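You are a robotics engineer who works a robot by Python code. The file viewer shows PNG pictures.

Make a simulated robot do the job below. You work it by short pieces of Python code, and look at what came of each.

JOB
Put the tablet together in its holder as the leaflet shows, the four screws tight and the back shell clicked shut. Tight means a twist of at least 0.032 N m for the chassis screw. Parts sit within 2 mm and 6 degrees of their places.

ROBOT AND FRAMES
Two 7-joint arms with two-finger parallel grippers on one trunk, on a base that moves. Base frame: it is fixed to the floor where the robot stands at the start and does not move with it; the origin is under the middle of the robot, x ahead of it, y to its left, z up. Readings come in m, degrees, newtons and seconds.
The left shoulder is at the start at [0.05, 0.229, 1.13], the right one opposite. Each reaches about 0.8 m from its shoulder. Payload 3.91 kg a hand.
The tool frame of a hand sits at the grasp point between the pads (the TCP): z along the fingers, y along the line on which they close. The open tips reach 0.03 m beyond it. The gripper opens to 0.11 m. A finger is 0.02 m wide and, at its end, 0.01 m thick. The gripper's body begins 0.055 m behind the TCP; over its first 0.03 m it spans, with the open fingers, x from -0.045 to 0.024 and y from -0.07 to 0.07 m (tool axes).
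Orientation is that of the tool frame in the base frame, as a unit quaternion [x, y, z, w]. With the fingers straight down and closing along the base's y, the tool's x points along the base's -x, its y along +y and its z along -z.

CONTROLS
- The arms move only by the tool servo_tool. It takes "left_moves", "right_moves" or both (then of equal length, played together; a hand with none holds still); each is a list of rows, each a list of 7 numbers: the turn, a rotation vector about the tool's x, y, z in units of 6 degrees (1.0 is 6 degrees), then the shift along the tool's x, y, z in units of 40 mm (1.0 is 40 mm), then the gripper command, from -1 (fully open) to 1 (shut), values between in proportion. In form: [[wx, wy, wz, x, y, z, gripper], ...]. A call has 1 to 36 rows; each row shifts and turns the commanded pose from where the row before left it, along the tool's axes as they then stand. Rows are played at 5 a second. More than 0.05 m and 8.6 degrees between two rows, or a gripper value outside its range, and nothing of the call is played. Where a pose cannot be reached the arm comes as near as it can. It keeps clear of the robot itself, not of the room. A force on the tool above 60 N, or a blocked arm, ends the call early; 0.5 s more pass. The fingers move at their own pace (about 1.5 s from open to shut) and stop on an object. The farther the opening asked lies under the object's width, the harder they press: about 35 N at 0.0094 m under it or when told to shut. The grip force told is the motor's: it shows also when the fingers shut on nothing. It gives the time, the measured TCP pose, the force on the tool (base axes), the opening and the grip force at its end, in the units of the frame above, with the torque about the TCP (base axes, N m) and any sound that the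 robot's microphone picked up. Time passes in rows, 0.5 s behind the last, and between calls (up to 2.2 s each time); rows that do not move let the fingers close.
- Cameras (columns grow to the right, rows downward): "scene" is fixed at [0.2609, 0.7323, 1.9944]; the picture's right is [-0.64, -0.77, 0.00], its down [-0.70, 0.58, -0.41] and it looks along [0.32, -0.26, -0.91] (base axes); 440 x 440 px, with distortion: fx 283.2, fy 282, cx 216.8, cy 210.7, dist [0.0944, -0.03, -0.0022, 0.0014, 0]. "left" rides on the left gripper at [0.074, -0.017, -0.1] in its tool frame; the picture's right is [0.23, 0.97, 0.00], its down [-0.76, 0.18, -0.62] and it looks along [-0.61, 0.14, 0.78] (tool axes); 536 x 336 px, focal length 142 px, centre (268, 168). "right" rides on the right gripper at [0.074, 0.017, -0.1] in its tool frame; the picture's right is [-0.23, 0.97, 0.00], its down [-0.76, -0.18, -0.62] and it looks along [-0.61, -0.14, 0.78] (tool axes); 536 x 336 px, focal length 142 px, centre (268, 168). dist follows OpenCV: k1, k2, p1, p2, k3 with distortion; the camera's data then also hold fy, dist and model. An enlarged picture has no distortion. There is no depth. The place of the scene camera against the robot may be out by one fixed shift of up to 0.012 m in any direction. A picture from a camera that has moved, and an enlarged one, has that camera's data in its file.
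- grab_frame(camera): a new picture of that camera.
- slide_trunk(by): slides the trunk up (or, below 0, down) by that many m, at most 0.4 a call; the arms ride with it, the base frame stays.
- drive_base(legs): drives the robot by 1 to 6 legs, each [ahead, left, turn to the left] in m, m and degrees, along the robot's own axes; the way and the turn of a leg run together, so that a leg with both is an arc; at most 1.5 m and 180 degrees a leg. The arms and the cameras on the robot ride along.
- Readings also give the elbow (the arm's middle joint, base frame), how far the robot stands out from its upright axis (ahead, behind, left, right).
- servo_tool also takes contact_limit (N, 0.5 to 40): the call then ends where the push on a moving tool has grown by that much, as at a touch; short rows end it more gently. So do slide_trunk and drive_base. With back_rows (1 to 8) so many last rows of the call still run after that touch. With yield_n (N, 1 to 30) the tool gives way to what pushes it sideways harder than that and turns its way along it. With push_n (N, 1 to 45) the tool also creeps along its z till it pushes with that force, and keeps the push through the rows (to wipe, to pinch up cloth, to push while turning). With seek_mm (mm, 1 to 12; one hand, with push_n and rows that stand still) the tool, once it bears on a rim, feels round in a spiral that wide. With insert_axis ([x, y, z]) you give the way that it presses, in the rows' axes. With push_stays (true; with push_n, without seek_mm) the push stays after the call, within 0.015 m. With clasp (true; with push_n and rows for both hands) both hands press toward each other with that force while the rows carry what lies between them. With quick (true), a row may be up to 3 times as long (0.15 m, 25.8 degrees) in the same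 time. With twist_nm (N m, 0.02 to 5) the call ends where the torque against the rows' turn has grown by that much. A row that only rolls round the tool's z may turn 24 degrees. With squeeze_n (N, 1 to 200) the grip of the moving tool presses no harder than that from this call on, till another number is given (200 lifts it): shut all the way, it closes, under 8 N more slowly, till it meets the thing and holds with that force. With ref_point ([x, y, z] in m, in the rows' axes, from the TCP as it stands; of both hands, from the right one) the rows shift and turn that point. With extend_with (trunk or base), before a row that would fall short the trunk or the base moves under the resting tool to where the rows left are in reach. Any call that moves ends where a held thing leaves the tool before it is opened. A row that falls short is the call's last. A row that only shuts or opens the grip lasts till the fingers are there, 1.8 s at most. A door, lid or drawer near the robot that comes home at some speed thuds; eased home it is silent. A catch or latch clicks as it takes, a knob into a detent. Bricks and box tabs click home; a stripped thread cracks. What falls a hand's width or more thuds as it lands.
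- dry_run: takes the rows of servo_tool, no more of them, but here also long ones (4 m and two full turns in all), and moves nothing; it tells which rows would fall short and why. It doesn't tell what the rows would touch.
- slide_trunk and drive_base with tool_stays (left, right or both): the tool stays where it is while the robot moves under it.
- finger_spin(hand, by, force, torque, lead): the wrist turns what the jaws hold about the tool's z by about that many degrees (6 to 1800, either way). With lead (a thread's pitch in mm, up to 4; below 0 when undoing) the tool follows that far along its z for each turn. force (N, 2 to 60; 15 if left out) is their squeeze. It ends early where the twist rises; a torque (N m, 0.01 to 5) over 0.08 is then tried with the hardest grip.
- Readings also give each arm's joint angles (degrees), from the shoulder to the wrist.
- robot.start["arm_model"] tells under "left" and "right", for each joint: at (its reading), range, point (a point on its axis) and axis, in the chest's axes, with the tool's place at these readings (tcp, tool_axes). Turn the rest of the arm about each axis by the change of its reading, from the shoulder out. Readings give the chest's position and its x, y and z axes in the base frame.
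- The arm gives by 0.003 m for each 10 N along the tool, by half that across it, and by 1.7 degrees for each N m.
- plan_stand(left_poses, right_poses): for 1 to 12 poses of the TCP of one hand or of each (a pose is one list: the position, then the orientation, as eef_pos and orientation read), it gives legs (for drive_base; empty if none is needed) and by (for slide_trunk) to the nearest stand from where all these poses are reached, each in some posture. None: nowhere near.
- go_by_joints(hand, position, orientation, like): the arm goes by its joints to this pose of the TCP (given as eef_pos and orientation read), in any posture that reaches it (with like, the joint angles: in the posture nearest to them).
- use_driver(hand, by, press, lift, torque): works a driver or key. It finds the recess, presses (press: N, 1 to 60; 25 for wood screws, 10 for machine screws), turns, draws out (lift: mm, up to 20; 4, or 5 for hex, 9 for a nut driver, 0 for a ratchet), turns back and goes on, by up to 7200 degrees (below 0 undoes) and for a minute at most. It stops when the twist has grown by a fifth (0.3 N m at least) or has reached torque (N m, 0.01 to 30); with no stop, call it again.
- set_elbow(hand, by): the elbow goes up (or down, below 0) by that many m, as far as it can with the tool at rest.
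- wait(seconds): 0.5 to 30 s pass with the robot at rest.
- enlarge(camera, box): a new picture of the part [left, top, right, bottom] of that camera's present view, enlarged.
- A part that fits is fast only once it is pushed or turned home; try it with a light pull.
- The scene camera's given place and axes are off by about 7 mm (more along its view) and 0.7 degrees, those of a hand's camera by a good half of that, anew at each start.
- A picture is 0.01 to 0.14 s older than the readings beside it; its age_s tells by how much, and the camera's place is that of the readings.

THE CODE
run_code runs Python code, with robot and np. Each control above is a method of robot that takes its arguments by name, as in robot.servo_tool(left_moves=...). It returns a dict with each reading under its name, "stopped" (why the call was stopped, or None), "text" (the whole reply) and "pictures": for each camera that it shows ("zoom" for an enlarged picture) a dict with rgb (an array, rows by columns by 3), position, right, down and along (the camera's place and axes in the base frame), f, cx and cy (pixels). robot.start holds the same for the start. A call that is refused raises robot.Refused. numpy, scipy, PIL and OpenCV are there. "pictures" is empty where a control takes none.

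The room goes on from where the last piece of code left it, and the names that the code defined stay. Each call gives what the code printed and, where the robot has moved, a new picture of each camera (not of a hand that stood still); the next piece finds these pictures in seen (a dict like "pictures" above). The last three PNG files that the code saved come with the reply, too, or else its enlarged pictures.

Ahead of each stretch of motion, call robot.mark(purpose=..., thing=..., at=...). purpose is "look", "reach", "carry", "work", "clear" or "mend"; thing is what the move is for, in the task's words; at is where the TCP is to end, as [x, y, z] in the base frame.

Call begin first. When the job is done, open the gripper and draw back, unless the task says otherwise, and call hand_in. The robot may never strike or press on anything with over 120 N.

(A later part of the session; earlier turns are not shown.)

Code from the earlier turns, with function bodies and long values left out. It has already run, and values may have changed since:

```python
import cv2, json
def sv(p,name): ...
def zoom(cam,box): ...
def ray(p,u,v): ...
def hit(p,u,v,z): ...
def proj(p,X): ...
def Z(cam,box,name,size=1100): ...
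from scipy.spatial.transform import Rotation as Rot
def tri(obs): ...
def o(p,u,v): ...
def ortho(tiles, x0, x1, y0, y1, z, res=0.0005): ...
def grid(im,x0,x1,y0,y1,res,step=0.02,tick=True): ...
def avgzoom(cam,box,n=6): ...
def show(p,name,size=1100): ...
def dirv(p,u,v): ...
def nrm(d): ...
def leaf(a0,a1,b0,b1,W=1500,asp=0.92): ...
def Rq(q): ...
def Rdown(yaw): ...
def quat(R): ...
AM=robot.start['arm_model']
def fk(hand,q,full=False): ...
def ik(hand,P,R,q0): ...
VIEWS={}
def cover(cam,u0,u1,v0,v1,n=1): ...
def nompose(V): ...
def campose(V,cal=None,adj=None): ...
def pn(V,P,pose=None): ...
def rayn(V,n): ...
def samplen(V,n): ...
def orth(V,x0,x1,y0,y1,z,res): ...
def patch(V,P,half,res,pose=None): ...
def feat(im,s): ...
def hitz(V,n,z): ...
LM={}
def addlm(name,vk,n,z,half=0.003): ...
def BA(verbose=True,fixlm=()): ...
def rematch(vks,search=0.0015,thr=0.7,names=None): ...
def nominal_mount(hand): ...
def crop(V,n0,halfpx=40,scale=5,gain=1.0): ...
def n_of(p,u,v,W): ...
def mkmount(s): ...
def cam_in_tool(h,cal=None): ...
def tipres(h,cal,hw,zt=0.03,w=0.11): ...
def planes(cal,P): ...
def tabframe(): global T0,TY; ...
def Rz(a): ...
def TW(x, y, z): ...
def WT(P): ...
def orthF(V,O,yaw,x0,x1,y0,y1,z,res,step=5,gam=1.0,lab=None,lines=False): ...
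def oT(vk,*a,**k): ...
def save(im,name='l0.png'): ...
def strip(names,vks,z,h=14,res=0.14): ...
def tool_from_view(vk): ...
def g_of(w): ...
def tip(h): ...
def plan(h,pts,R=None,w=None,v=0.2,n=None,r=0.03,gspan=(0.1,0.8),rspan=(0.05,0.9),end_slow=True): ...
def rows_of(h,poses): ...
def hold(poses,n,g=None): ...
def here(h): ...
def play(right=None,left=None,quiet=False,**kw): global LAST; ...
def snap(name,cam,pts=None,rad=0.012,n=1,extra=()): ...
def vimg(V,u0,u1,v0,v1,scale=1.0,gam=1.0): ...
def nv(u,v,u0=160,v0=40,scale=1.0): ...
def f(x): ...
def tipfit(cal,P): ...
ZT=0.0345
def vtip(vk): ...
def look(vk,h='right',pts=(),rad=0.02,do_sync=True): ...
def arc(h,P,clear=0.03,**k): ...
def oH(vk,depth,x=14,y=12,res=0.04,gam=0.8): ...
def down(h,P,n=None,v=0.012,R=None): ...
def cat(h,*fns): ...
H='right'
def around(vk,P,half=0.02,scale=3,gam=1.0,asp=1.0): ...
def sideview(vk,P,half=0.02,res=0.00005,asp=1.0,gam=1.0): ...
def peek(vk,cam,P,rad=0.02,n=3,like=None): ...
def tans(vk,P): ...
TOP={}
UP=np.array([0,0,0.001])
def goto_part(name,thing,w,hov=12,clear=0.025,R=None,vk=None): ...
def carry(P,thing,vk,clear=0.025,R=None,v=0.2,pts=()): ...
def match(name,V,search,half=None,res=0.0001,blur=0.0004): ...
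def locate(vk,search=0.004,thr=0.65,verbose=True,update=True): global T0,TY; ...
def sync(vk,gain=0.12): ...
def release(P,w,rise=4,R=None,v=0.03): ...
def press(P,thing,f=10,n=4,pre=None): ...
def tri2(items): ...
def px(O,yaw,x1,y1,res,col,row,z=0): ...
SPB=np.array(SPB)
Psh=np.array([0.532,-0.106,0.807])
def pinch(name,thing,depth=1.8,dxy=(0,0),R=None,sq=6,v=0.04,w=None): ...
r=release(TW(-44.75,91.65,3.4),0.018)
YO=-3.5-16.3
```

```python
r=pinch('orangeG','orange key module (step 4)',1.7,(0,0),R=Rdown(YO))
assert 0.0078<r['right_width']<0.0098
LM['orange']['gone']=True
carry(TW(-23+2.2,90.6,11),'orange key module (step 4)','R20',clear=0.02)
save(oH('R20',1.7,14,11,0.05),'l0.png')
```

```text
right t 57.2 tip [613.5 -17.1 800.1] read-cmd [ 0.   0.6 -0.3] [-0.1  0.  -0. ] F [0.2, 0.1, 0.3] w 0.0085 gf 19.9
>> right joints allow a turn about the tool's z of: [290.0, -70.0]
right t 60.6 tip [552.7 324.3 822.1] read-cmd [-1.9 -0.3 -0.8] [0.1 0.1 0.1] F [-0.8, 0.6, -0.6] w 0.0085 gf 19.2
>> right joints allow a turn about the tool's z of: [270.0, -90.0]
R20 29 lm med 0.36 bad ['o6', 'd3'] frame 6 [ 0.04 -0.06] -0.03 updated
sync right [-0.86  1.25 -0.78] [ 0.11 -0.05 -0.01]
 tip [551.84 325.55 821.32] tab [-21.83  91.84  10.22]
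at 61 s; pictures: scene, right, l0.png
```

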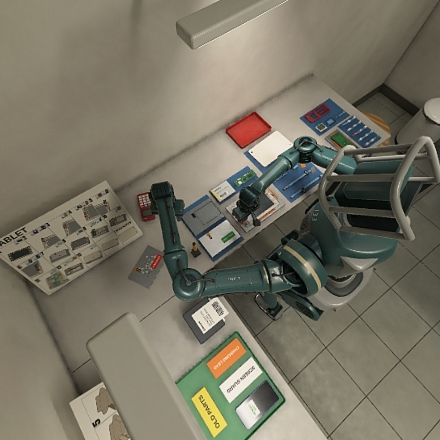

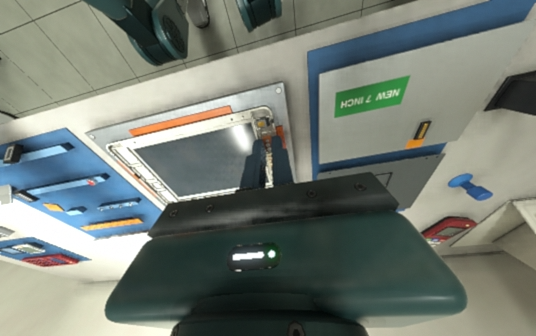

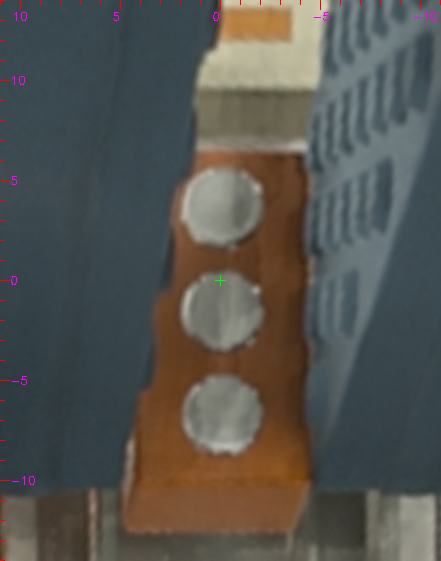

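```python
r=release(TW(-21.25,91.3,3.4),0.0135)
look('R21'); save(oT('R21',-52,0,79,103,2.3,0.08),'l0.png')
```

```text
right t 62.7 tip [552.4 325.  818.5] read-cmd [-1.4 -1.2  1.5] [ 0.2 -0.   0.1] F [-0.1, 0.3, -0.3] w 0.0131 gf 0.0
>> right joints allow a turn about the tool's z of: [270.0, -90.0]
R21 27 lm med 0.3 bad ['o6', 'd3'] frame 6 [-0.01  0.05] 0.01 updated
sync right [ 0.19 -0.17  1.02] [ 0.15 -0.11 -0.01]
 tip [552.58 324.81 819.52] tab [-21.02  91.1    8.42]
at 63 s; pictures: scene, right, l0.png
```

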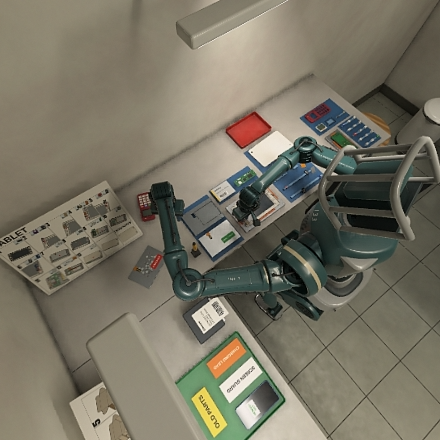

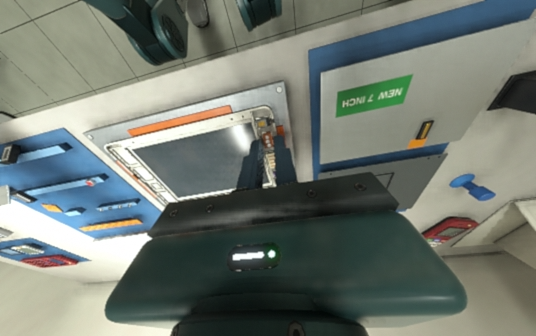

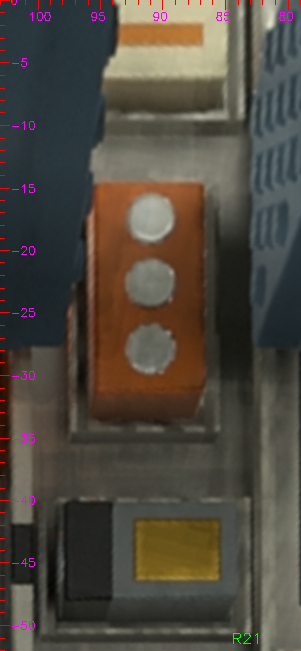

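```python
goto_part('motor','round red motor (step 5)',0.018,vk='R22',hov=12)
peek('Rx','right',TW(0,91,0),rad=0.06,like='R22',n=1); print(tans('Rx',TW(0,91,0)))
save(sideview('Rx',TW(0,91,0),0.06,0.0001,0.35),'l0.png')
save(np.hstack([orthF(VIEWS['R22'],TOP['motor'],TY,-9,9,-9,9,0,0.05),oT('R22',-58,58,-102,-72,-0.7,0.15)[:361],oT('R22',-58,58,-102,-72,-0.7,0.15)[-361:]]),'l1.png')
```

```text
right t 65.4 tip [544.9  60.7 823.7] read-cmd [-0.6 -1.6 -0.2] [0.  0.1 0.1] F [0.1, -0.7, -0.5] w 0.017 gf 0.0
>> right joints allow a turn about the tool's z of: [280.0, -80.0]
R22 20 lm med 0.38 bad ['mM3'] frame 6 [-0.09 -0.03] 0.06 updated
sync right [-0.13 -0.83 -0.54] [-0.06 -0.03  0.03]
 tip [544.74  59.87 823.16] tab [ -13.63 -173.79   12.06]
[0.6  1.66]
at 65 s; pictures: scene, right, l0.png, l1.png
```

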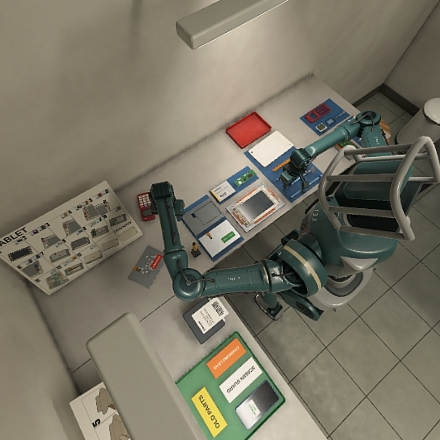

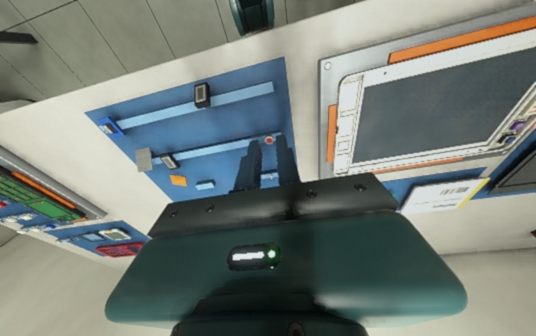

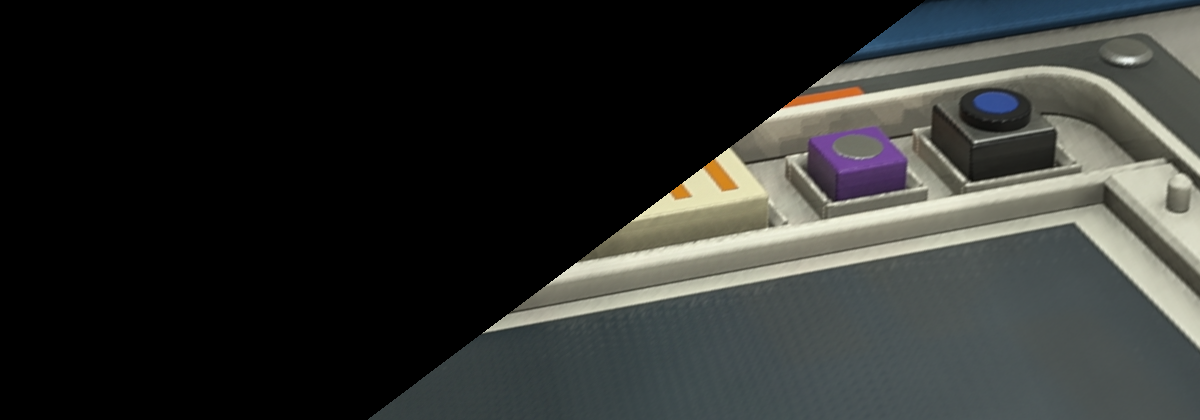

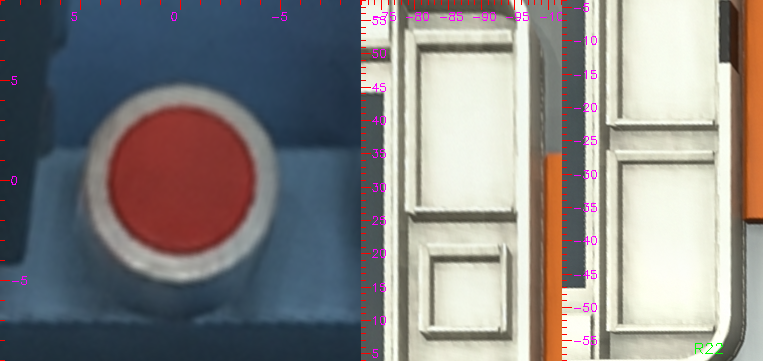

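```python
r=pinch('motor','round red motor (step 5)',1.5,(-0.1,-0.2))
assert 0.0085<r['right_width']<0.0105
LM['motor']['gone']=True
carry(TW(15,-87.2,11),'round red motor (step 5)','R23',clear=0.015)
save(np.hstack([oH('R23',1.5,11,11,0.05),oT('R23',-12,10,-102,-74,-0.7,0.05)]),'l0.png')
```

```text
right t 67.2 tip [544.8  60.5 810.2] read-cmd [ 0.  -1.  -0.9] [0.  0.1 0. ] F [0.2, 0.2, -0.3] w 0.0085 gf 15.8
>> right joints allow a turn about the tool's z of: [280.0, -80.0]
Traceback (most recent call last):
  File "code54", line 3, in <module>
    assert 0.0085<r['right_width']<0.0105
           ^^^^^^^^^^^^^^^^^^^^^^^^^^^^^^
AssertionError
at 67 s; pictures: scene, right
```

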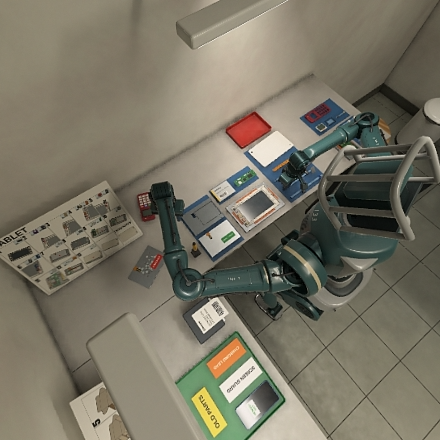

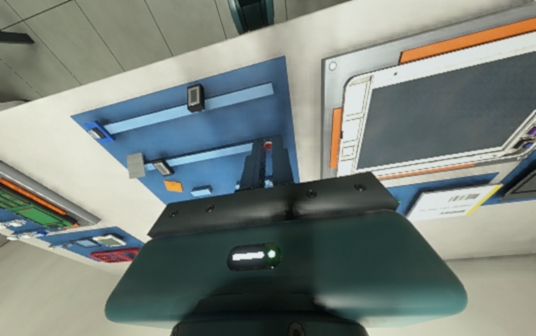

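```python
look('R22b'); save(oH('R22b',1.5,11,11,0.05))
```

```text
R22b 19 lm med 0.52 bad ['mM3', 'hNR', 'motor'] frame 5 [0.01 0.08] -0.01 updated
sync right [ 0.72 -0.17 -0.58] [-0.07 -0.03 -0.07]
 tip [545.49  60.34 809.62] tab [ -12.88 -173.37   -1.49]
at 67 s; pictures: l0.png
```

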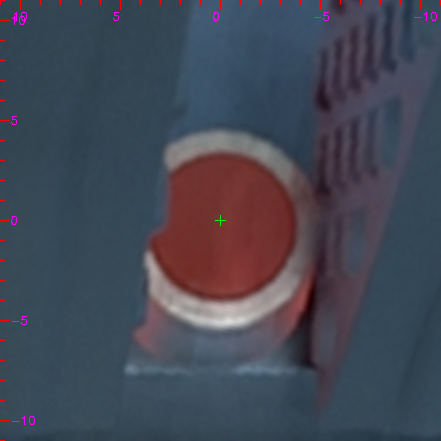

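```python
carry(TW(15.7,-87.2,11),'round red motor (step 5)','R23',clear=0.015)
save(np.hstack([oH('R23',2.1,11,11,0.05),oT('R23',-12,10,-102,-74,-0.7,0.05)]),'l0.png')
```

```text
right t 68.6 tip [578.9 144.7 822.1] read-cmd [-0.6  0.9  1.3] [-0.1  0.3 -0.2] F [0.4, 1.0, -0.7] w 0.0085 gf 16.7
>> right joints allow a turn about the tool's z of: [270.0, -80.0]
R23 26 lm med 0.45 bad ['mM3', 'hNL', 'sNR', 'o4', 'o6', 'o8', 'c6'] frame 7 [ 0.02 -0.09] -0.01 updated
sync right [-0.26  0.55  1.27] [-0.14  0.1  -0.09]
 tip [578.66 145.29 823.38] tab [ 15.39 -86.58  12.27]
at 69 s; pictures: scene, right, l0.png
```

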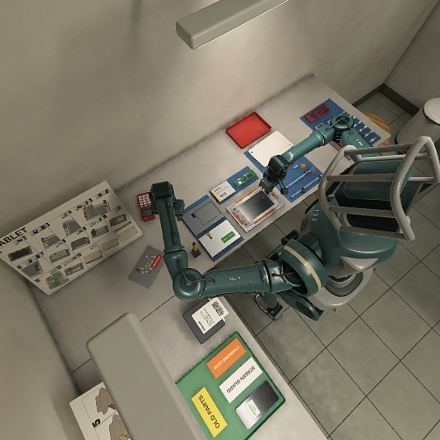

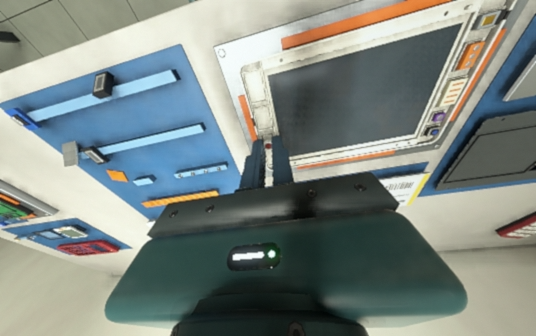

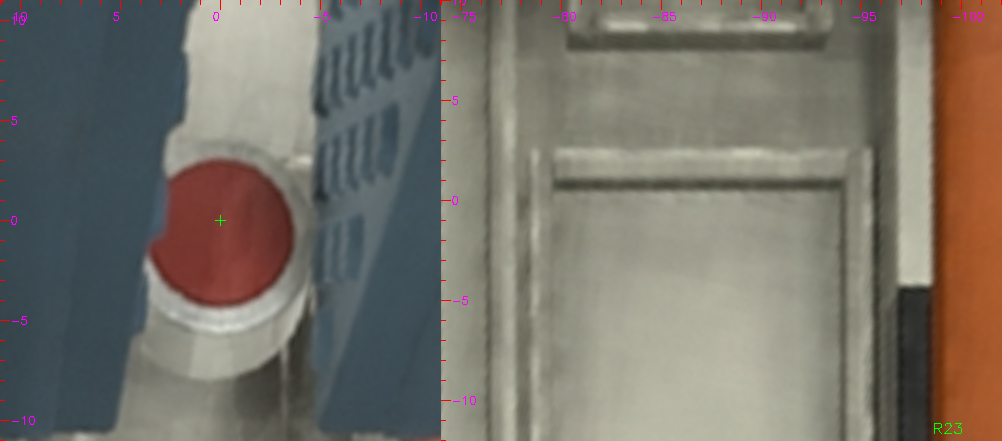

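```python
r=release(TW(15.75,-86.9,3.3),0.014)
look('R24'); save(oT('R24',4,26,-99,-75,1.8,0.06),'l0.png')
```

```text
right t 70.9 tip [579.  144.9 818.4] read-cmd [ 0.5 -0.1  0.7] [-0.1  0.1 -0. ] F [0.0, 0.2, -0.2] w 0.0136 gf 0.1
>> right joints allow a turn about the tool's z of: [270.0, -80.0]
R24 23 lm med 0.52 bad ['mM3', 'hNL', 'sNR', 'o4', 'o6', 'c6'] frame 6 [ 0.35 -0.27] -0.24 updated
sync right [ 0.23  0.08 -1.17] [-0.09 -0.01 -0.06]
 tip [579.23 145.03 817.23] tab [ 15.97 -86.48   6.13]
at 71 s; pictures: scene, right, l0.png
```

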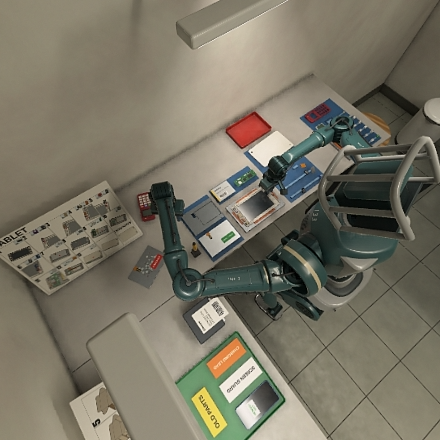

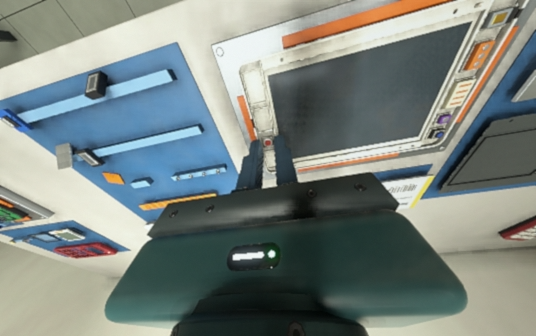

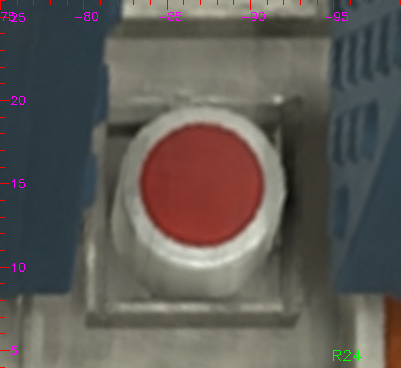

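```python
cs={'R2':[(187,107),None,(47,418),(254,418)],'R1':[(570-401,157),None,(446-401,386),(663-401,386)],'R0':[(919-802,100),(1143-802,100),(904-802,435),(1117-802,435)],'Rx':[(1370-1203,71),None,(1263-1203,451),(1468-1203,451)]}
# Rx was overwritten since: use the three stored views
SH=[]
for i in (0,2,3):
    X,e=tri2([(v,px(Psh,-3.45,24,20,0.1,*cs[v][i])) for v in('R2','R1','R0')]); SH.append(X); print((X*1000).round(2),((X-TOP['spkA'])@Rz(-3.5)*1000).round(2),e)
TY0=-3.5
def goto_part(name,thing,w,hov=12,clear=0.025,R=None,vk=None):
    ps=hold(arc(H,TOP[name]+hov*UP,R=Rdown(TY0) if R is None else R,clear=clear,w=w,gspan=(0.25,0.8)),1)
    robot.mark(purpose='reach',thing=thing,at=ps[-1][0].tolist()); play(ps)
    look(vk,pts=[TOP[name]])
goto_part('spkA','speaker (step 5)',0.0195,vk='R25',hov=14,clear=0.02)
save(orthF(VIEWS['R25'],TOP['spkA'],TY0,-16,16,-30,11,0,0.06),'l0.png')
```

```text
[540.64 -97.27 816.89] [  2.71 -23.74   4.89] [0.11, 0.64, 0.21]
[517.68 -96.06 797.94] [-20.29 -23.93 -14.06] [0.1, 0.34, 0.19]
[ 516.33 -117.85  798.06] [-20.3  -45.76 -13.94] [0.06, 0.08, 0.22]
right t 73.3 tip [539.4 -73.4 826. ] read-cmd [ 0.9 -2.4  1.7] [0.  0.1 0.2] F [-0.3, 0.2, 0.3] w 0.0189 gf 0.1
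>> right joints allow a turn about the tool's z of: [290.0, -50.0]
R25 13 lm med 0.45 bad ['mM4', 'sFR', 'o8', 'p3', 'g4'] frame 2 [ 0.07 -0.  ] -0.03 
sync right [ 0.58 -1.06  0.93] [ 0.01 -0.    0.22]
 tip [539.97 -74.47 826.93] tab [  -9.77 -307.98   15.83]
at 73 s; pictures: scene, right, l0.png
```

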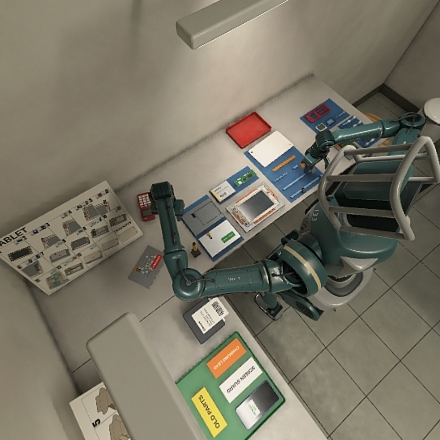

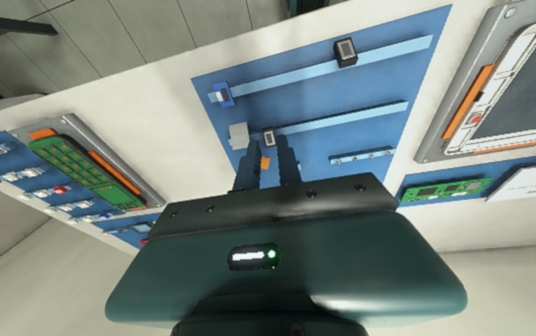

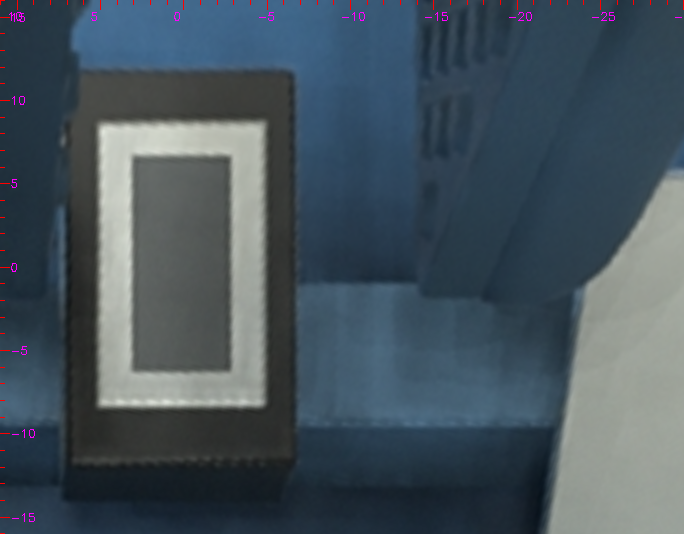

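```python
r=pinch('spkA','speaker (step 5)',1.6,(0.2,-0.35),R=Rdown(TY0))
print(r['right_width']); assert 0.0115<r['right_width']<0.015
LM['spkA']['gone']=True
carry(TW(40,-87.3,11),'speaker (step 5)','R26',clear=0.022)
save(np.hstack([oH('R26',1.6,16,11,0.05),oT('R26',-6,26,-102,-74,-0.7,0.05)]),'l0.png')
```

```text
right t 74.9 tip [539.6 -73.8 810.4] read-cmd [-1.8  0.3 -0.6] [0.  0.1 0.3] F [0.2, -0.3, 0.5] w 0.0137 gf 4.5
>> right joints allow a turn about the tool's z of: [290.0, -50.0]
0.0137
right t 77.4 tip [603.2 142.7 822.1] read-cmd [-1.8  0.9 -0.7] [-0.1  0.1  0.3] F [0.0, 0.2, -0.2] w 0.0137 gf 4.3
>> right joints allow a turn about the tool's z of: [280.0, -70.0]
R26 21 lm med 0.52 bad ['mM3', 'sNR', 'o8', 'c6'] frame 4 [-0.07 -0.03] 0.0 updated
sync right [-0.82  1.33 -1.03] [-0.13 -0.02  0.22]
 tip [602.35 144.07 821.07] tab [ 39.16 -86.     9.97]
at 77 s; pictures: scene, right, l0.png
```

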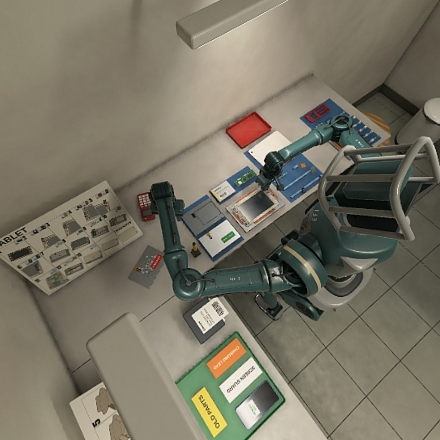

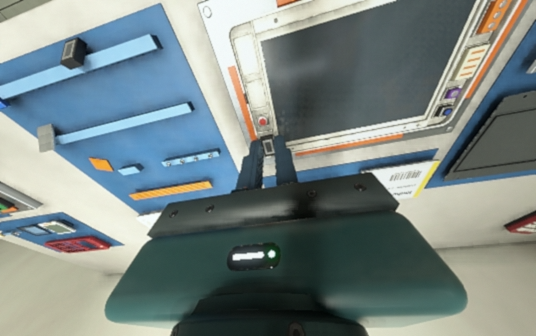

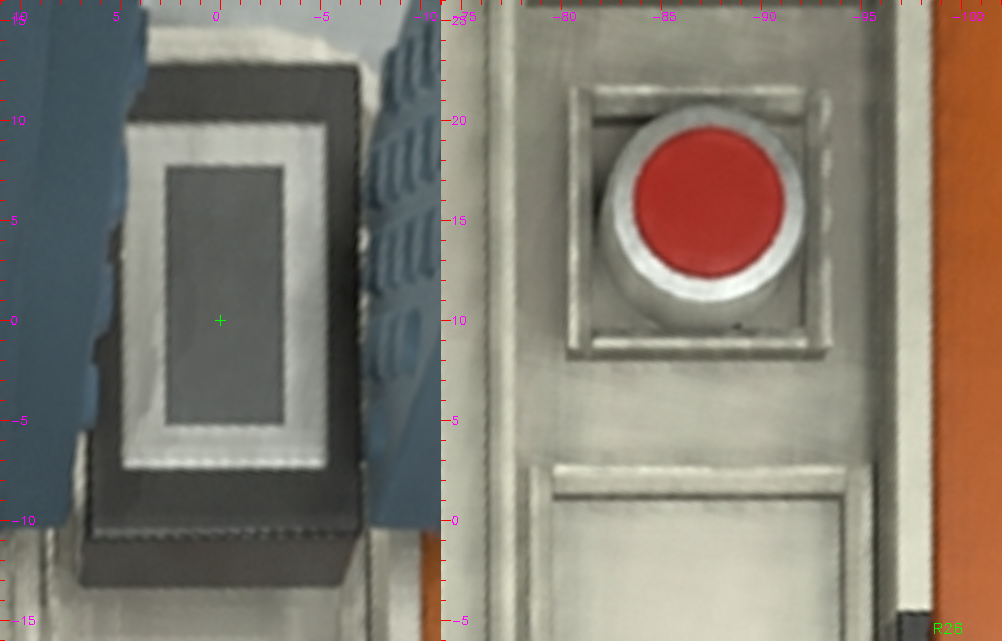

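```python
r=release(TW(39.0,-86.5,3.3),0.018)
look('R27'); save(oT('R27',8,56,-100,-74,2.4,0.08),'l0.png')
```

```text
right t 79.4 tip [602.2 143.6 818.4] read-cmd [ 1.4 -1.8  0.1] [0.  0.1 0.3] F [-1.1, -0.3, 0.1] w 0.0178 gf 0.2
>> right joints allow a turn about the tool's z of: [280.0, -70.0]
R27 21 lm med 0.61 bad ['mM3', 'sNR', 'o7', 'o8', 'c6'] frame 4 [0.01 0.02] -0.01 updated
sync right [ 0.92 -0.41  0.93] [-0.06 -0.02  0.21]
 tip [603.08 143.17 819.33] tab [ 39.95 -86.87   8.23]
at 79 s; pictures: scene, right, l0.png
```

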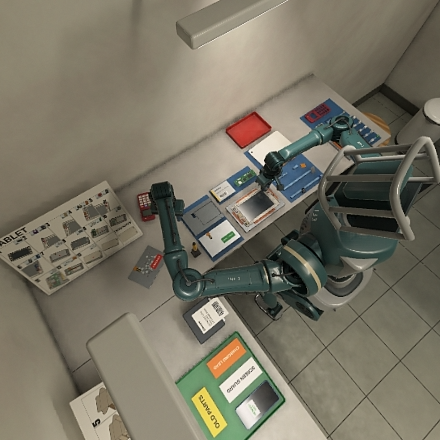

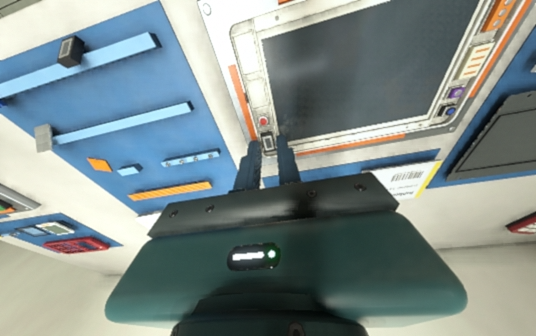

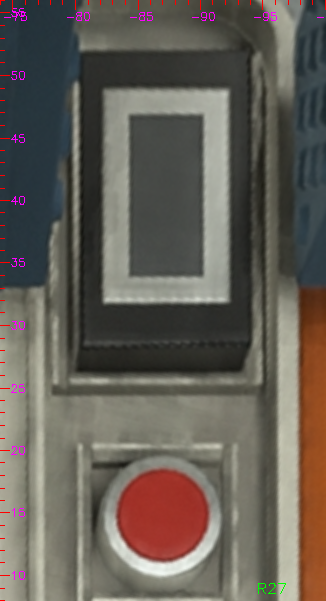

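```python
goto_part('usb','blue charging board (step 6)',0.021,vk='R28',hov=14,clear=0.025)
save(orthF(VIEWS['R28'],TOP['usb'],TY0,-16,16,-12,12,0,0.06),'l0.png')
```

```text
right t 82.1 tip [ 482.8 -104.3  824.2] read-cmd [-1.   0.2 -0.4] [-0.  -0.1  0.2] F [0.7, -0.5, 0.2] w 0.0203 gf 0.0
>> right joints allow a turn about the tool's z of: [290.0, -40.0]
R28 6 lm med 0.36 bad [] frame 1 [0.22 0.27] 0.1 
sync right [-1.58  0.07  0.34] [-0.07 -0.2   0.15]
 tip [ 481.24 -104.19  824.54] tab [ -66.48 -341.24   13.44]
at 82 s; pictures: scene, right, l0.png
```

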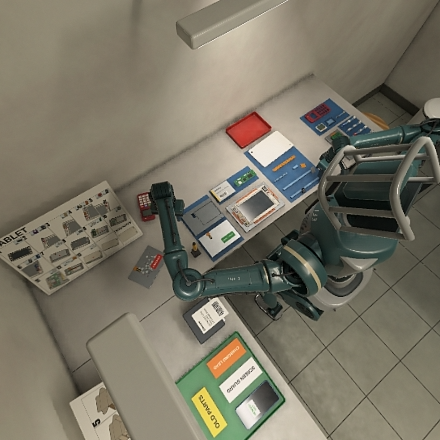

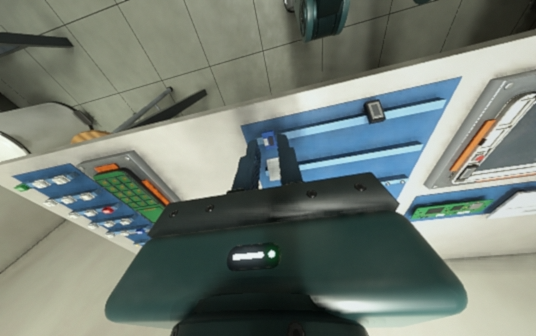

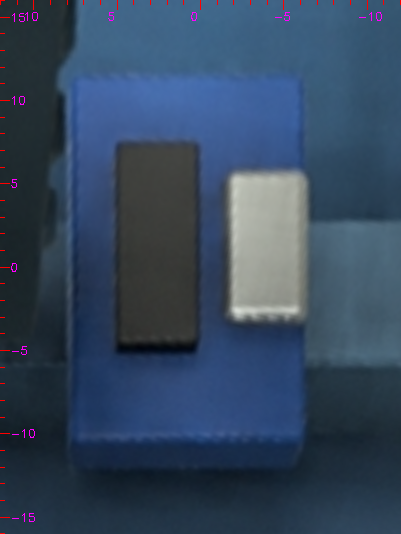

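```python
r=pinch('usb','blue charging board (step 6)',1.2,(0.0,0.6),R=Rdown(TY0))
print(r['right_width']); assert 0.0115<r['right_width']<0.015
carry(TW(-10,-87.4,11),'blue charging board (step 6)','R29',clear=0.028)
save(np.hstack([oH('R29',1.2,16,11,0.05),oT('R29',-54,-22,-102,-74,-0.7,0.05)]),'l0.png')
```

```text
right t 84.4 tip [ 482.9 -103.7  809. ] read-cmd [-0.2 -1.9 -0.6] [-0.  -0.1  0.2] F [0.2, -0.1, -0.5] w 0.0133 gf 6.7
>> right joints allow a turn about the tool's z of: [290.0, -50.0]
0.0133
right t 87.1 tip [553.2 145.7 822.1] read-cmd [ 0.  -1.4 -0.8] [-0.  -0.1  0.2] F [0.3, 0.1, -0.6] w 0.0134 gf 7.1
>> right joints allow a turn about the tool's z of: [270.0, -80.0]
R29 26 lm med 0.51 bad ['mM3', 'o3', 'o6', 'c6'] frame 6 [ 0.12 -0.03] 0.05 updated
sync right [ 0.77  0.45 -0.5 ] [ 0.08 -0.19  0.19]
 tip [553.96 146.15 821.6 ] tab [ -9.45 -86.88  10.5 ]
at 87 s; pictures: scene, right, l0.png
```

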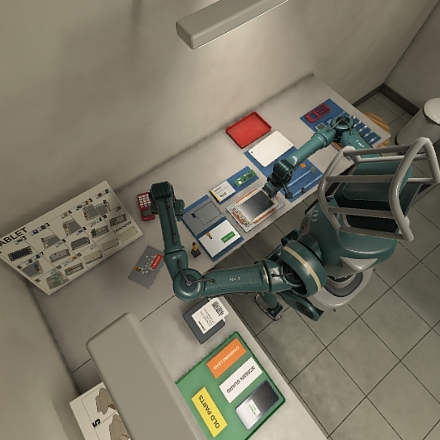

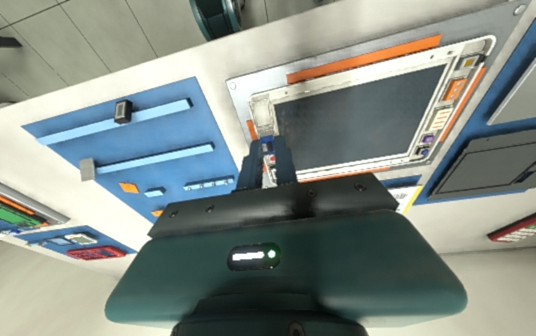

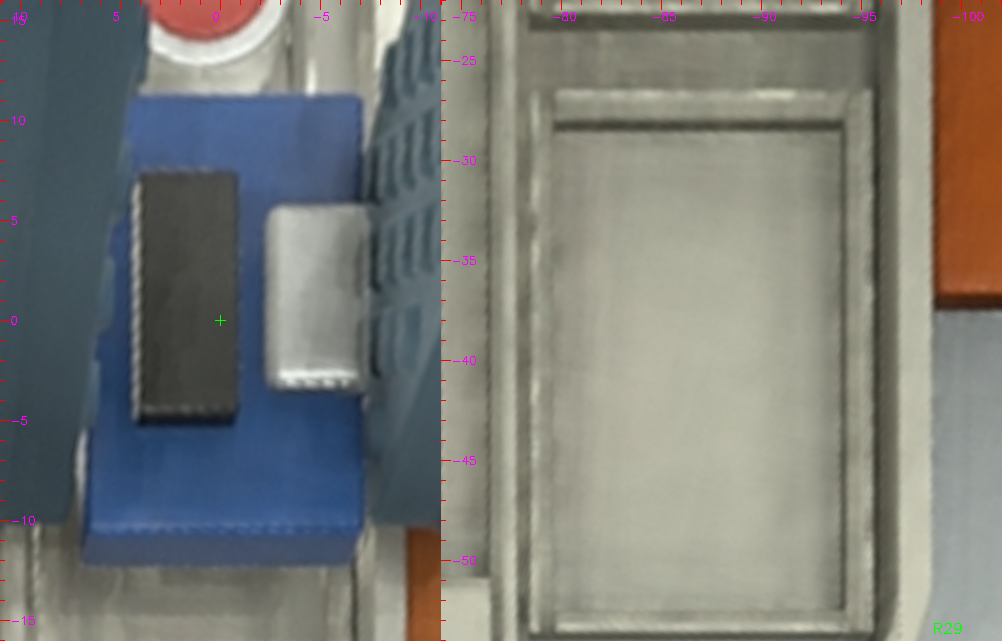

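```python
r=release(TW(-10.1,-86.7,3.3),0.018)
look('R30'); save(oT('R30',-26,6,-100,-74,1.0,0.06),'l0.png')
def Rp(yaw,pitch): # fingers lean forward by pitch (hand's body toward the robot)
    return Rz(yaw)@Rot.from_euler('y',-pitch,degrees=True).as_matrix()@np.diag([-1.,1,-1])
RB=Rp(-3.5,50.6); print(RB[:,2]); CB=SPB.mean(0); print(CB)
qR=np.array(r['right_joint angles']); ch=np.array(r['chest position']); print(qR,ch)
for dz in (0,0.14):
  for dx in (0,-0.08,-0.15):
    q,e=ik('right',CB-RB[:,2]*ZT-ch-[dx,0,dz],RB,qR); P,R_,pts=fk('right',q,True); print(dx,dz,q.round(0),round(e,1),(pts[3]+ch+[dx,0,dz]).round(2))
ps=plan(H,[tip(H)+[0,0,0.04],CB-RB[:,2]*0.05+[0,0,.02],CB-RB[:,2]*0.015],R=RB)
print(robot.dry_run(right_moves=rows_of(H,ps))['text'])
```

```text
right t 89.1 tip [553.3 146.4 818.4] read-cmd [-0.1 -1.7  1.1] [-0.  -0.1  0.1] F [-1.1, 0.0, 0.4] w 0.0175 gf 0.0
>> right joints allow a turn about the tool's z of: [270.0, -80.0]
R30 24 lm med 0.61 bad ['mM3', 'o3', 'o6', 'c6'] frame 6 [-0.01 -0.04] 0.01 updated
sync right [ 0.01 -0.71 -0.26] [ 0.09 -0.2   0.13]
 tip [553.34 145.66 818.15] tab [-10.04 -87.37   7.04]
[ 0.77129227 -0.04717426 -0.63473051]
[0.4799506  0.01014332 0.80884469]
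[  76.3   29.6  -92.1  118.6 -104.7   87.8  -87.2] [0.2098 0.2093 1.1254]
0 0 [  80.   15. -147.  144. -164.  115.  -27.] 48.9 [ 0.55 -0.09  1.06]
-0.08 0 [  96.   26. -147.  144. -164.   96.  -37.] 25.3 [ 0.46 -0.14  1.14]
-0.15 0 [ 103.   31. -147.  135. -164.   79.  -45.] 16.4 [ 0.38 -0.17  1.17]
0 0.14 [  66.   13. -147.  124. -164.  107.  -28.] 61.9 [ 0.53 -0.08  1.13]
-0.08 0.14 [  76.   17. -147.  119. -164.   91.  -34.] 52.3 [ 0.47 -0.1   1.18]
-0.15 0.14 [  81.   20. -147.  111. -164.   78.  -39.] 42.7 [ 0.4  -0.11  1.2 ]
right hand would fall short: row 7, 8, 9, 10, 11, 12 (row 7: joint 4 at its end (1 is at the shoulder); short by 0.02 m and 4.0 degrees; no clear posture reaches the last pose from here; it does with the base 0.071 m ahead and 0.071 to the left and the trunk moved by 0.15; it does with the tool turned by [12.0, -22.0, 16.0] degrees about the base axes; with extend_with the robot looks for a place from which the rows are in reach)
at 89 s; pictures: scene, right, l0.png
```

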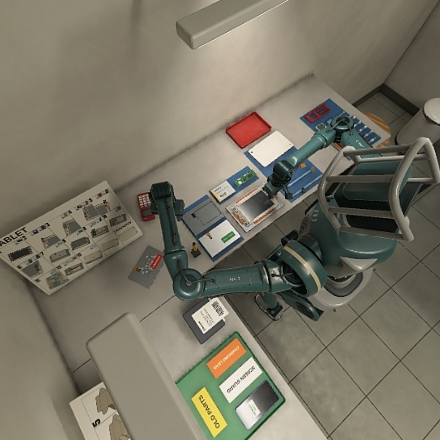

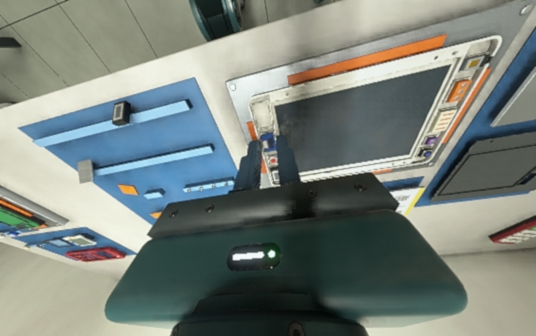

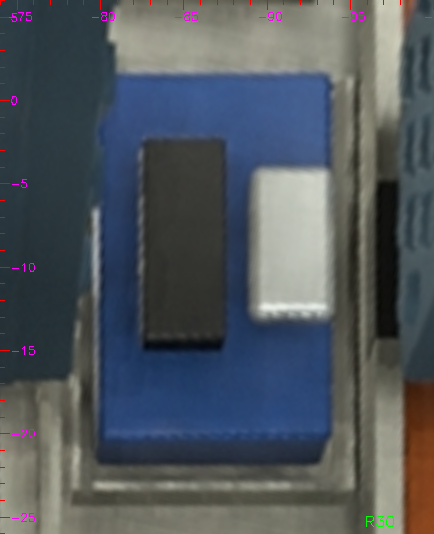

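```python
def track(h,poses,q0,ch):
    q=q0.copy(); rg=np.array(AM[h]['range']); worst=0; mm=999
    for p,R,g in poses:
        q,e=ik(h,p-ch,R,q); worst=max(worst,e); mm=min(mm,np.min(np.minimum(q-rg[:,0],rg[:,1]-q)))
    return q,worst,mm
for a in (0,10,20,25,30):
    Ra=Rp(-3.5,a); Rb=Rp(TY,a-50.6)
    p1=plan(H,[tip(H)+[0,0,0.04],CB+[0,0,.04],CB],R=Ra)
    ps=cat(H,lambda:plan(H,[tip(H)+[0,0,0.04],CB+[0,0,.04],CB],R=Ra,n=10),lambda:plan(H,[CB+[0,0,0.05],TW(-40,-87,50),TW(-46,-87,6)],R=Rb,n=16))
    q1,e1,m1=track(H,ps[:10],qR,ch); q2,e2,m2=track(H,ps[10:],q1,ch)
    print(a,q1.round(0),round(e1,1),round(m1),q2.round(0),round(e2,1),round(m2),robot.dry_run(right_moves=rows_of(H,ps))['text'][:150])
peek('Lx','left',TW(-10,-87,0),like='L3'); peek('Sx','scene',TW(-10,-87,0)); save(np.zeros((8,8,3),np.uint8))
```

```text
0 [  72.   61.  -95.  141. -112.   84.  -95.] 0.0 1 [  69.   21.  -90.   82.  -63.  102. -114.] 0.0 2 every row is in reach
10 [  13.   43.  -35.  144. -139.  115. -116.] 21.2 0 [  53.   21.  -66.   91.  -85.  113. -105.] 18.3 0 right hand would fall short: row 7, 8 (row 7: joint 4 at its end (1 is at the shoulder); short by 0.021 m and 1.0 degrees; another posture of the arm 
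20 [   5.   36.  -34.  144. -156.  115. -124.] 45.7 0 [  51.   22.  -63.  100.  -93.  113. -101.] 42.1 0 right hand would fall short: row 6, 7, 8 (row 6: joint 4 at its end (1 is at the shoulder); short by 0.017 m and 2.0 degrees; another posture of the a
25 [   5.   38.  -40.  144. -164.  111. -121.] 56.6 0 [ 51.  23. -63. 105. -97. 112. -99.] 52.3 0 right hand would fall short: row 6, 7, 8 (row 6: joint 4 at its end (1 is at the shoulder); short by 0.025 m and 3.0 degrees; another posture of the a
30 [  30.   50.  -73.  144. -164.  103.  -96.] 65.6 0 [  50.   23.  -63.  109. -101.  112.  -97.] 61.4 0 right hand would fall short: row 6, 7, 8 (row 6: joint 4 at its end (1 is at the shoulder); short by 0.032 m and 5.0 degrees; another posture of the a
at 89 s; pictures: scene, l0.png
```

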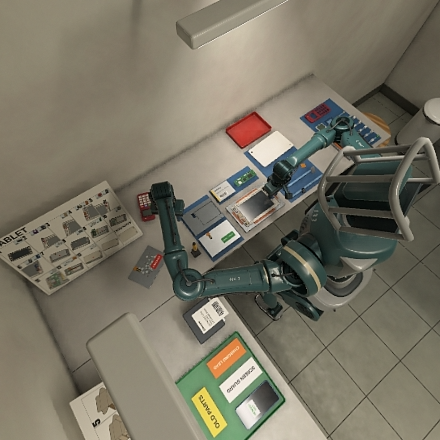

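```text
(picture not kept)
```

```python
TOP['spkB']=CB+Rz(TY0)@np.array([-8.15,0,-2.35])/1000
goto_part('spkB','second speaker (step 6)',0.022,vk='R31',hov=18,clear=0.02)
peek('Lx','left',TW(0,-87,0),rad=0.06,like='L3'); peek('Sx','scene',TW(0,-87,0),n=6); peek('Rx','right',TW(0,-87,0),rad=0.05,like='R31',n=1)
save(np.hstack([oT(v,-28,56,-100,-74,2.0,0.1) for v in('Lx','Sx','Rx')]),'l0.png'); print([tans(v,TW(-10,-87,0)) for v in('Lx','Sx','Rx')])
def plane_view(vk,O,ex,ey,hx,hy,res=0.06,gam=0.7):
    V=VIEWS[vk]; xs=hx-res*np.arange(int(2*hx/res)+1); ys=hy-res*np.arange(int(2*hy/res)+1); X,Y=np.meshgrid(xs,ys,indexing='ij')
    im=np.ascontiguousarray((255*(samplen(V,pn(V,O+(X[...,None]*ex+Y[...,None]*ey)/1000))[0]/255)**gam).astype(np.uint8))
    for t in range(-int(hx),int(hx)+1):
        r_=int(round((hx-t)/res)); cv2.line(im,(0,r_),(9 if t%5==0 else 4,r_),(255,0,0),1)
        if t%5==0: cv2.putText(im,str(t),(10,r_+4),0,0.38,(255,0,255),1)
    for t in range(-int(hy),int(hy)+1):
        c=int(round((hy-t)/res)); cv2.line(im,(c,0),(c,9 if t%5==0 else 4),(255,0,0),1)
        if t%5==0: cv2.putText(im,str(t),(c-8,20),0,0.38,(255,0,255),1)
    return im
RPB=Rz(TY0)@Rot.from_euler('y',-50.6,degrees=True).as_matrix()
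save(plane_view('R31',CB,RPB[:,0],RPB[:,1],16,12),'l1.png')
```

```text
right t 91.1 tip [471.8  10.6 824.5] read-cmd [-0.  -0.8  0.7] [-0.  -0.1  0.3] F [0.0, -0.5, 0.1] w 0.0214 gf 0.1
>> right joints allow a turn about the tool's z of: [270.0, -80.0]
R31 10 lm med 0.4 bad ['mM3'] frame 4 [0.   0.05] 0.0 updated
sync right [-0.23  0.28  0.16] [ 0.18 -0.07  0.23]
 tip [471.58  10.92 824.65] tab [ -83.52 -226.85   13.55]
[array([-0.16, -1.67]), array([ 0.27, -0.49]), array([0.99, 0.82])]
at 91 s; pictures: scene, right, l0.png, l1.png
```

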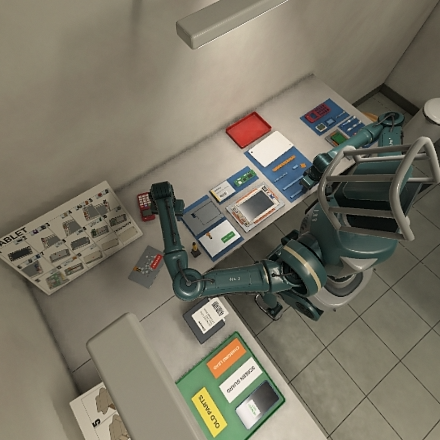

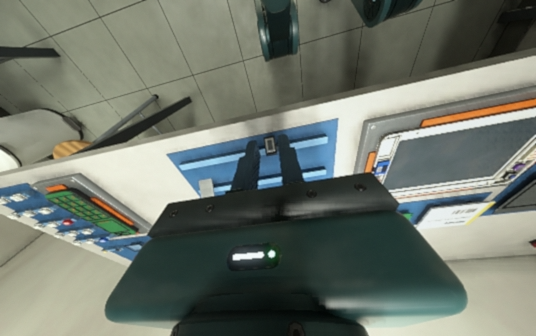

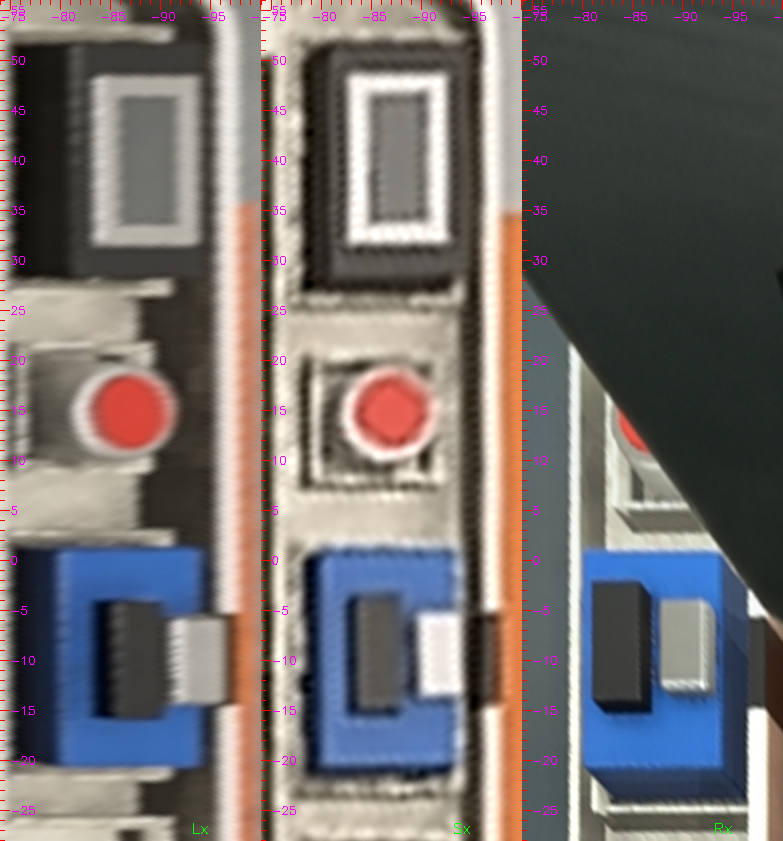

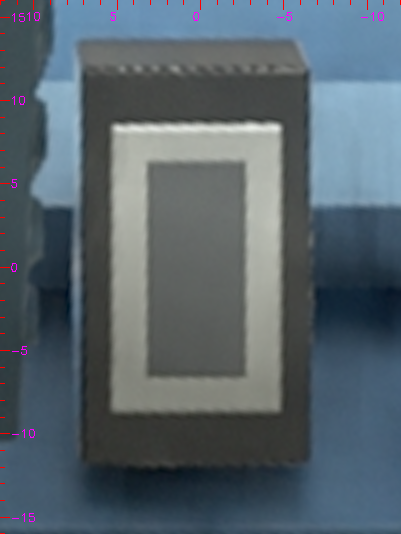

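```python
r=pinch('spkB','second speaker (step 6)',0,(0,0.2),R=Rdown(TY0),v=0.05)
look('R32')
save(np.hstack([plane_view('R32',CB,RPB[:,0],RPB[:,1],16,12)]),'l1.png')
```

```text
right t 93.0 tip [471.8  10.8 806.5] read-cmd [ 0.4 -0.1  0.4] [-0.   0.   0.2] F [-0.6, -0.2, -0.2] w 0.0138 gf 4.5
>> right joints allow a turn about the tool's z of: [270.0, -80.0]
R32 11 lm med 0.7 bad [] frame 4 [0.14 0.22] -0.04 updated
sync right [0.37 0.31 0.74] [ 0.1  -0.07  0.16]
 tip [472.19  11.15 807.24] tab [ -82.88 -226.88   -3.87]
at 93 s; pictures: scene, right, l1.png
```

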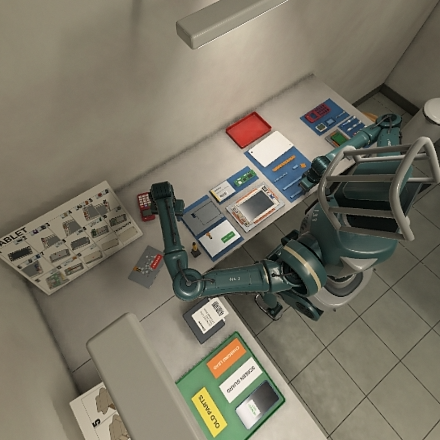

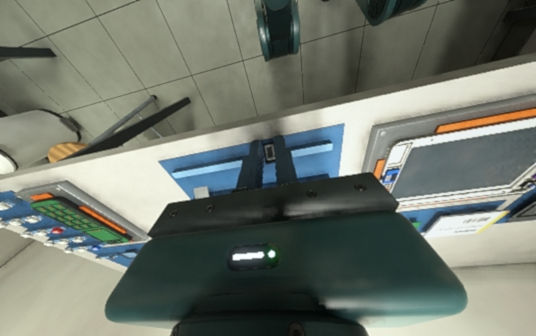

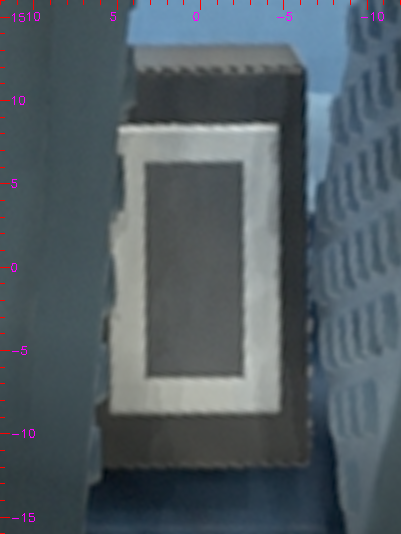

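```python
def in_hand(vk,P,R):
    Pt,Rt=tool_from_view(vk); return Rt.T@(P-Pt-Rt[:,2]*ZT),Rt.T@R
def hand_for(ih,P,R):
    Rt=R@ih[1].T; return P-Rt@ih[0],Rt
def part_now(vk,ih):
    Pt,Rt=tool_from_view(vk); return Pt+Rt[:,2]*ZT+Rt@ih[0],Rt@ih[1]
IH=in_hand('R32',CB+RPB@np.array([-0.1,0.4,0])/1000,RPB)
Pt,Rt=hand_for(IH,TW(-40,-87.3,15),Rz(TY)); print(WT(Pt))
a=tip(H)
ps=hold(plan(H,[a+[0,0,0.04],Pt+[0,0,0.025],Pt],R=Rt,r=0.03,v=0.1,rspan=(0.2,0.92)),1); print(len(ps),robot.dry_run(right_moves=rows_of(H,ps))['text'])
robot.mark(purpose='carry',thing='second speaker (step 6)',at=ps[-1][0].tolist()); r=play(ps)
look('R33')
Pq,Rq_=part_now('R33',IH); print(WT(Pq),np.degrees(Rot.from_matrix(Rz(TY).T@Rq_).as_rotvec()))
save(np.hstack([plane_view('R33',Pq,Rq_[:,0],Rq_[:,1],16,12),oT('R33',-56,-24,-100,-74,-0.7,0.06)]),'l1.png')
peek('Lx','left',Pq,like='L3'); save(sideview('Lx',Pq,0.025,0.0001,0.7),'l0.png')
```

```text
[-46.09608478 -87.17282322  20.00881779]
16 every row is in reach
right t 96.5 tip [517.4 148.3 831.1] read-cmd [-0.2 -0.8 -2.8] [-0.2 -0.1  0.3] F [-0.5, -0.1, 0.1] w 0.0138 gf 3.8
>> right joints allow a turn about the tool's z of: [310.0, -60.0]
R33 5 lm med 0.47 bad ['sFL', 'o5'] frame 2 [-0.44  0.05] 0.01 
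sync right [ 2.38 -2.74  1.12] [-0.3  -0.27 -0.07]
 tip [519.82 145.6  832.23] tab [-43.56 -89.76  21.13]
[-37.43680211 -89.91833337  16.14808448] [-0.28279827 -0.29143039 -0.07162651]
at 97 s; pictures: scene, right, l1.png, l0.png
```

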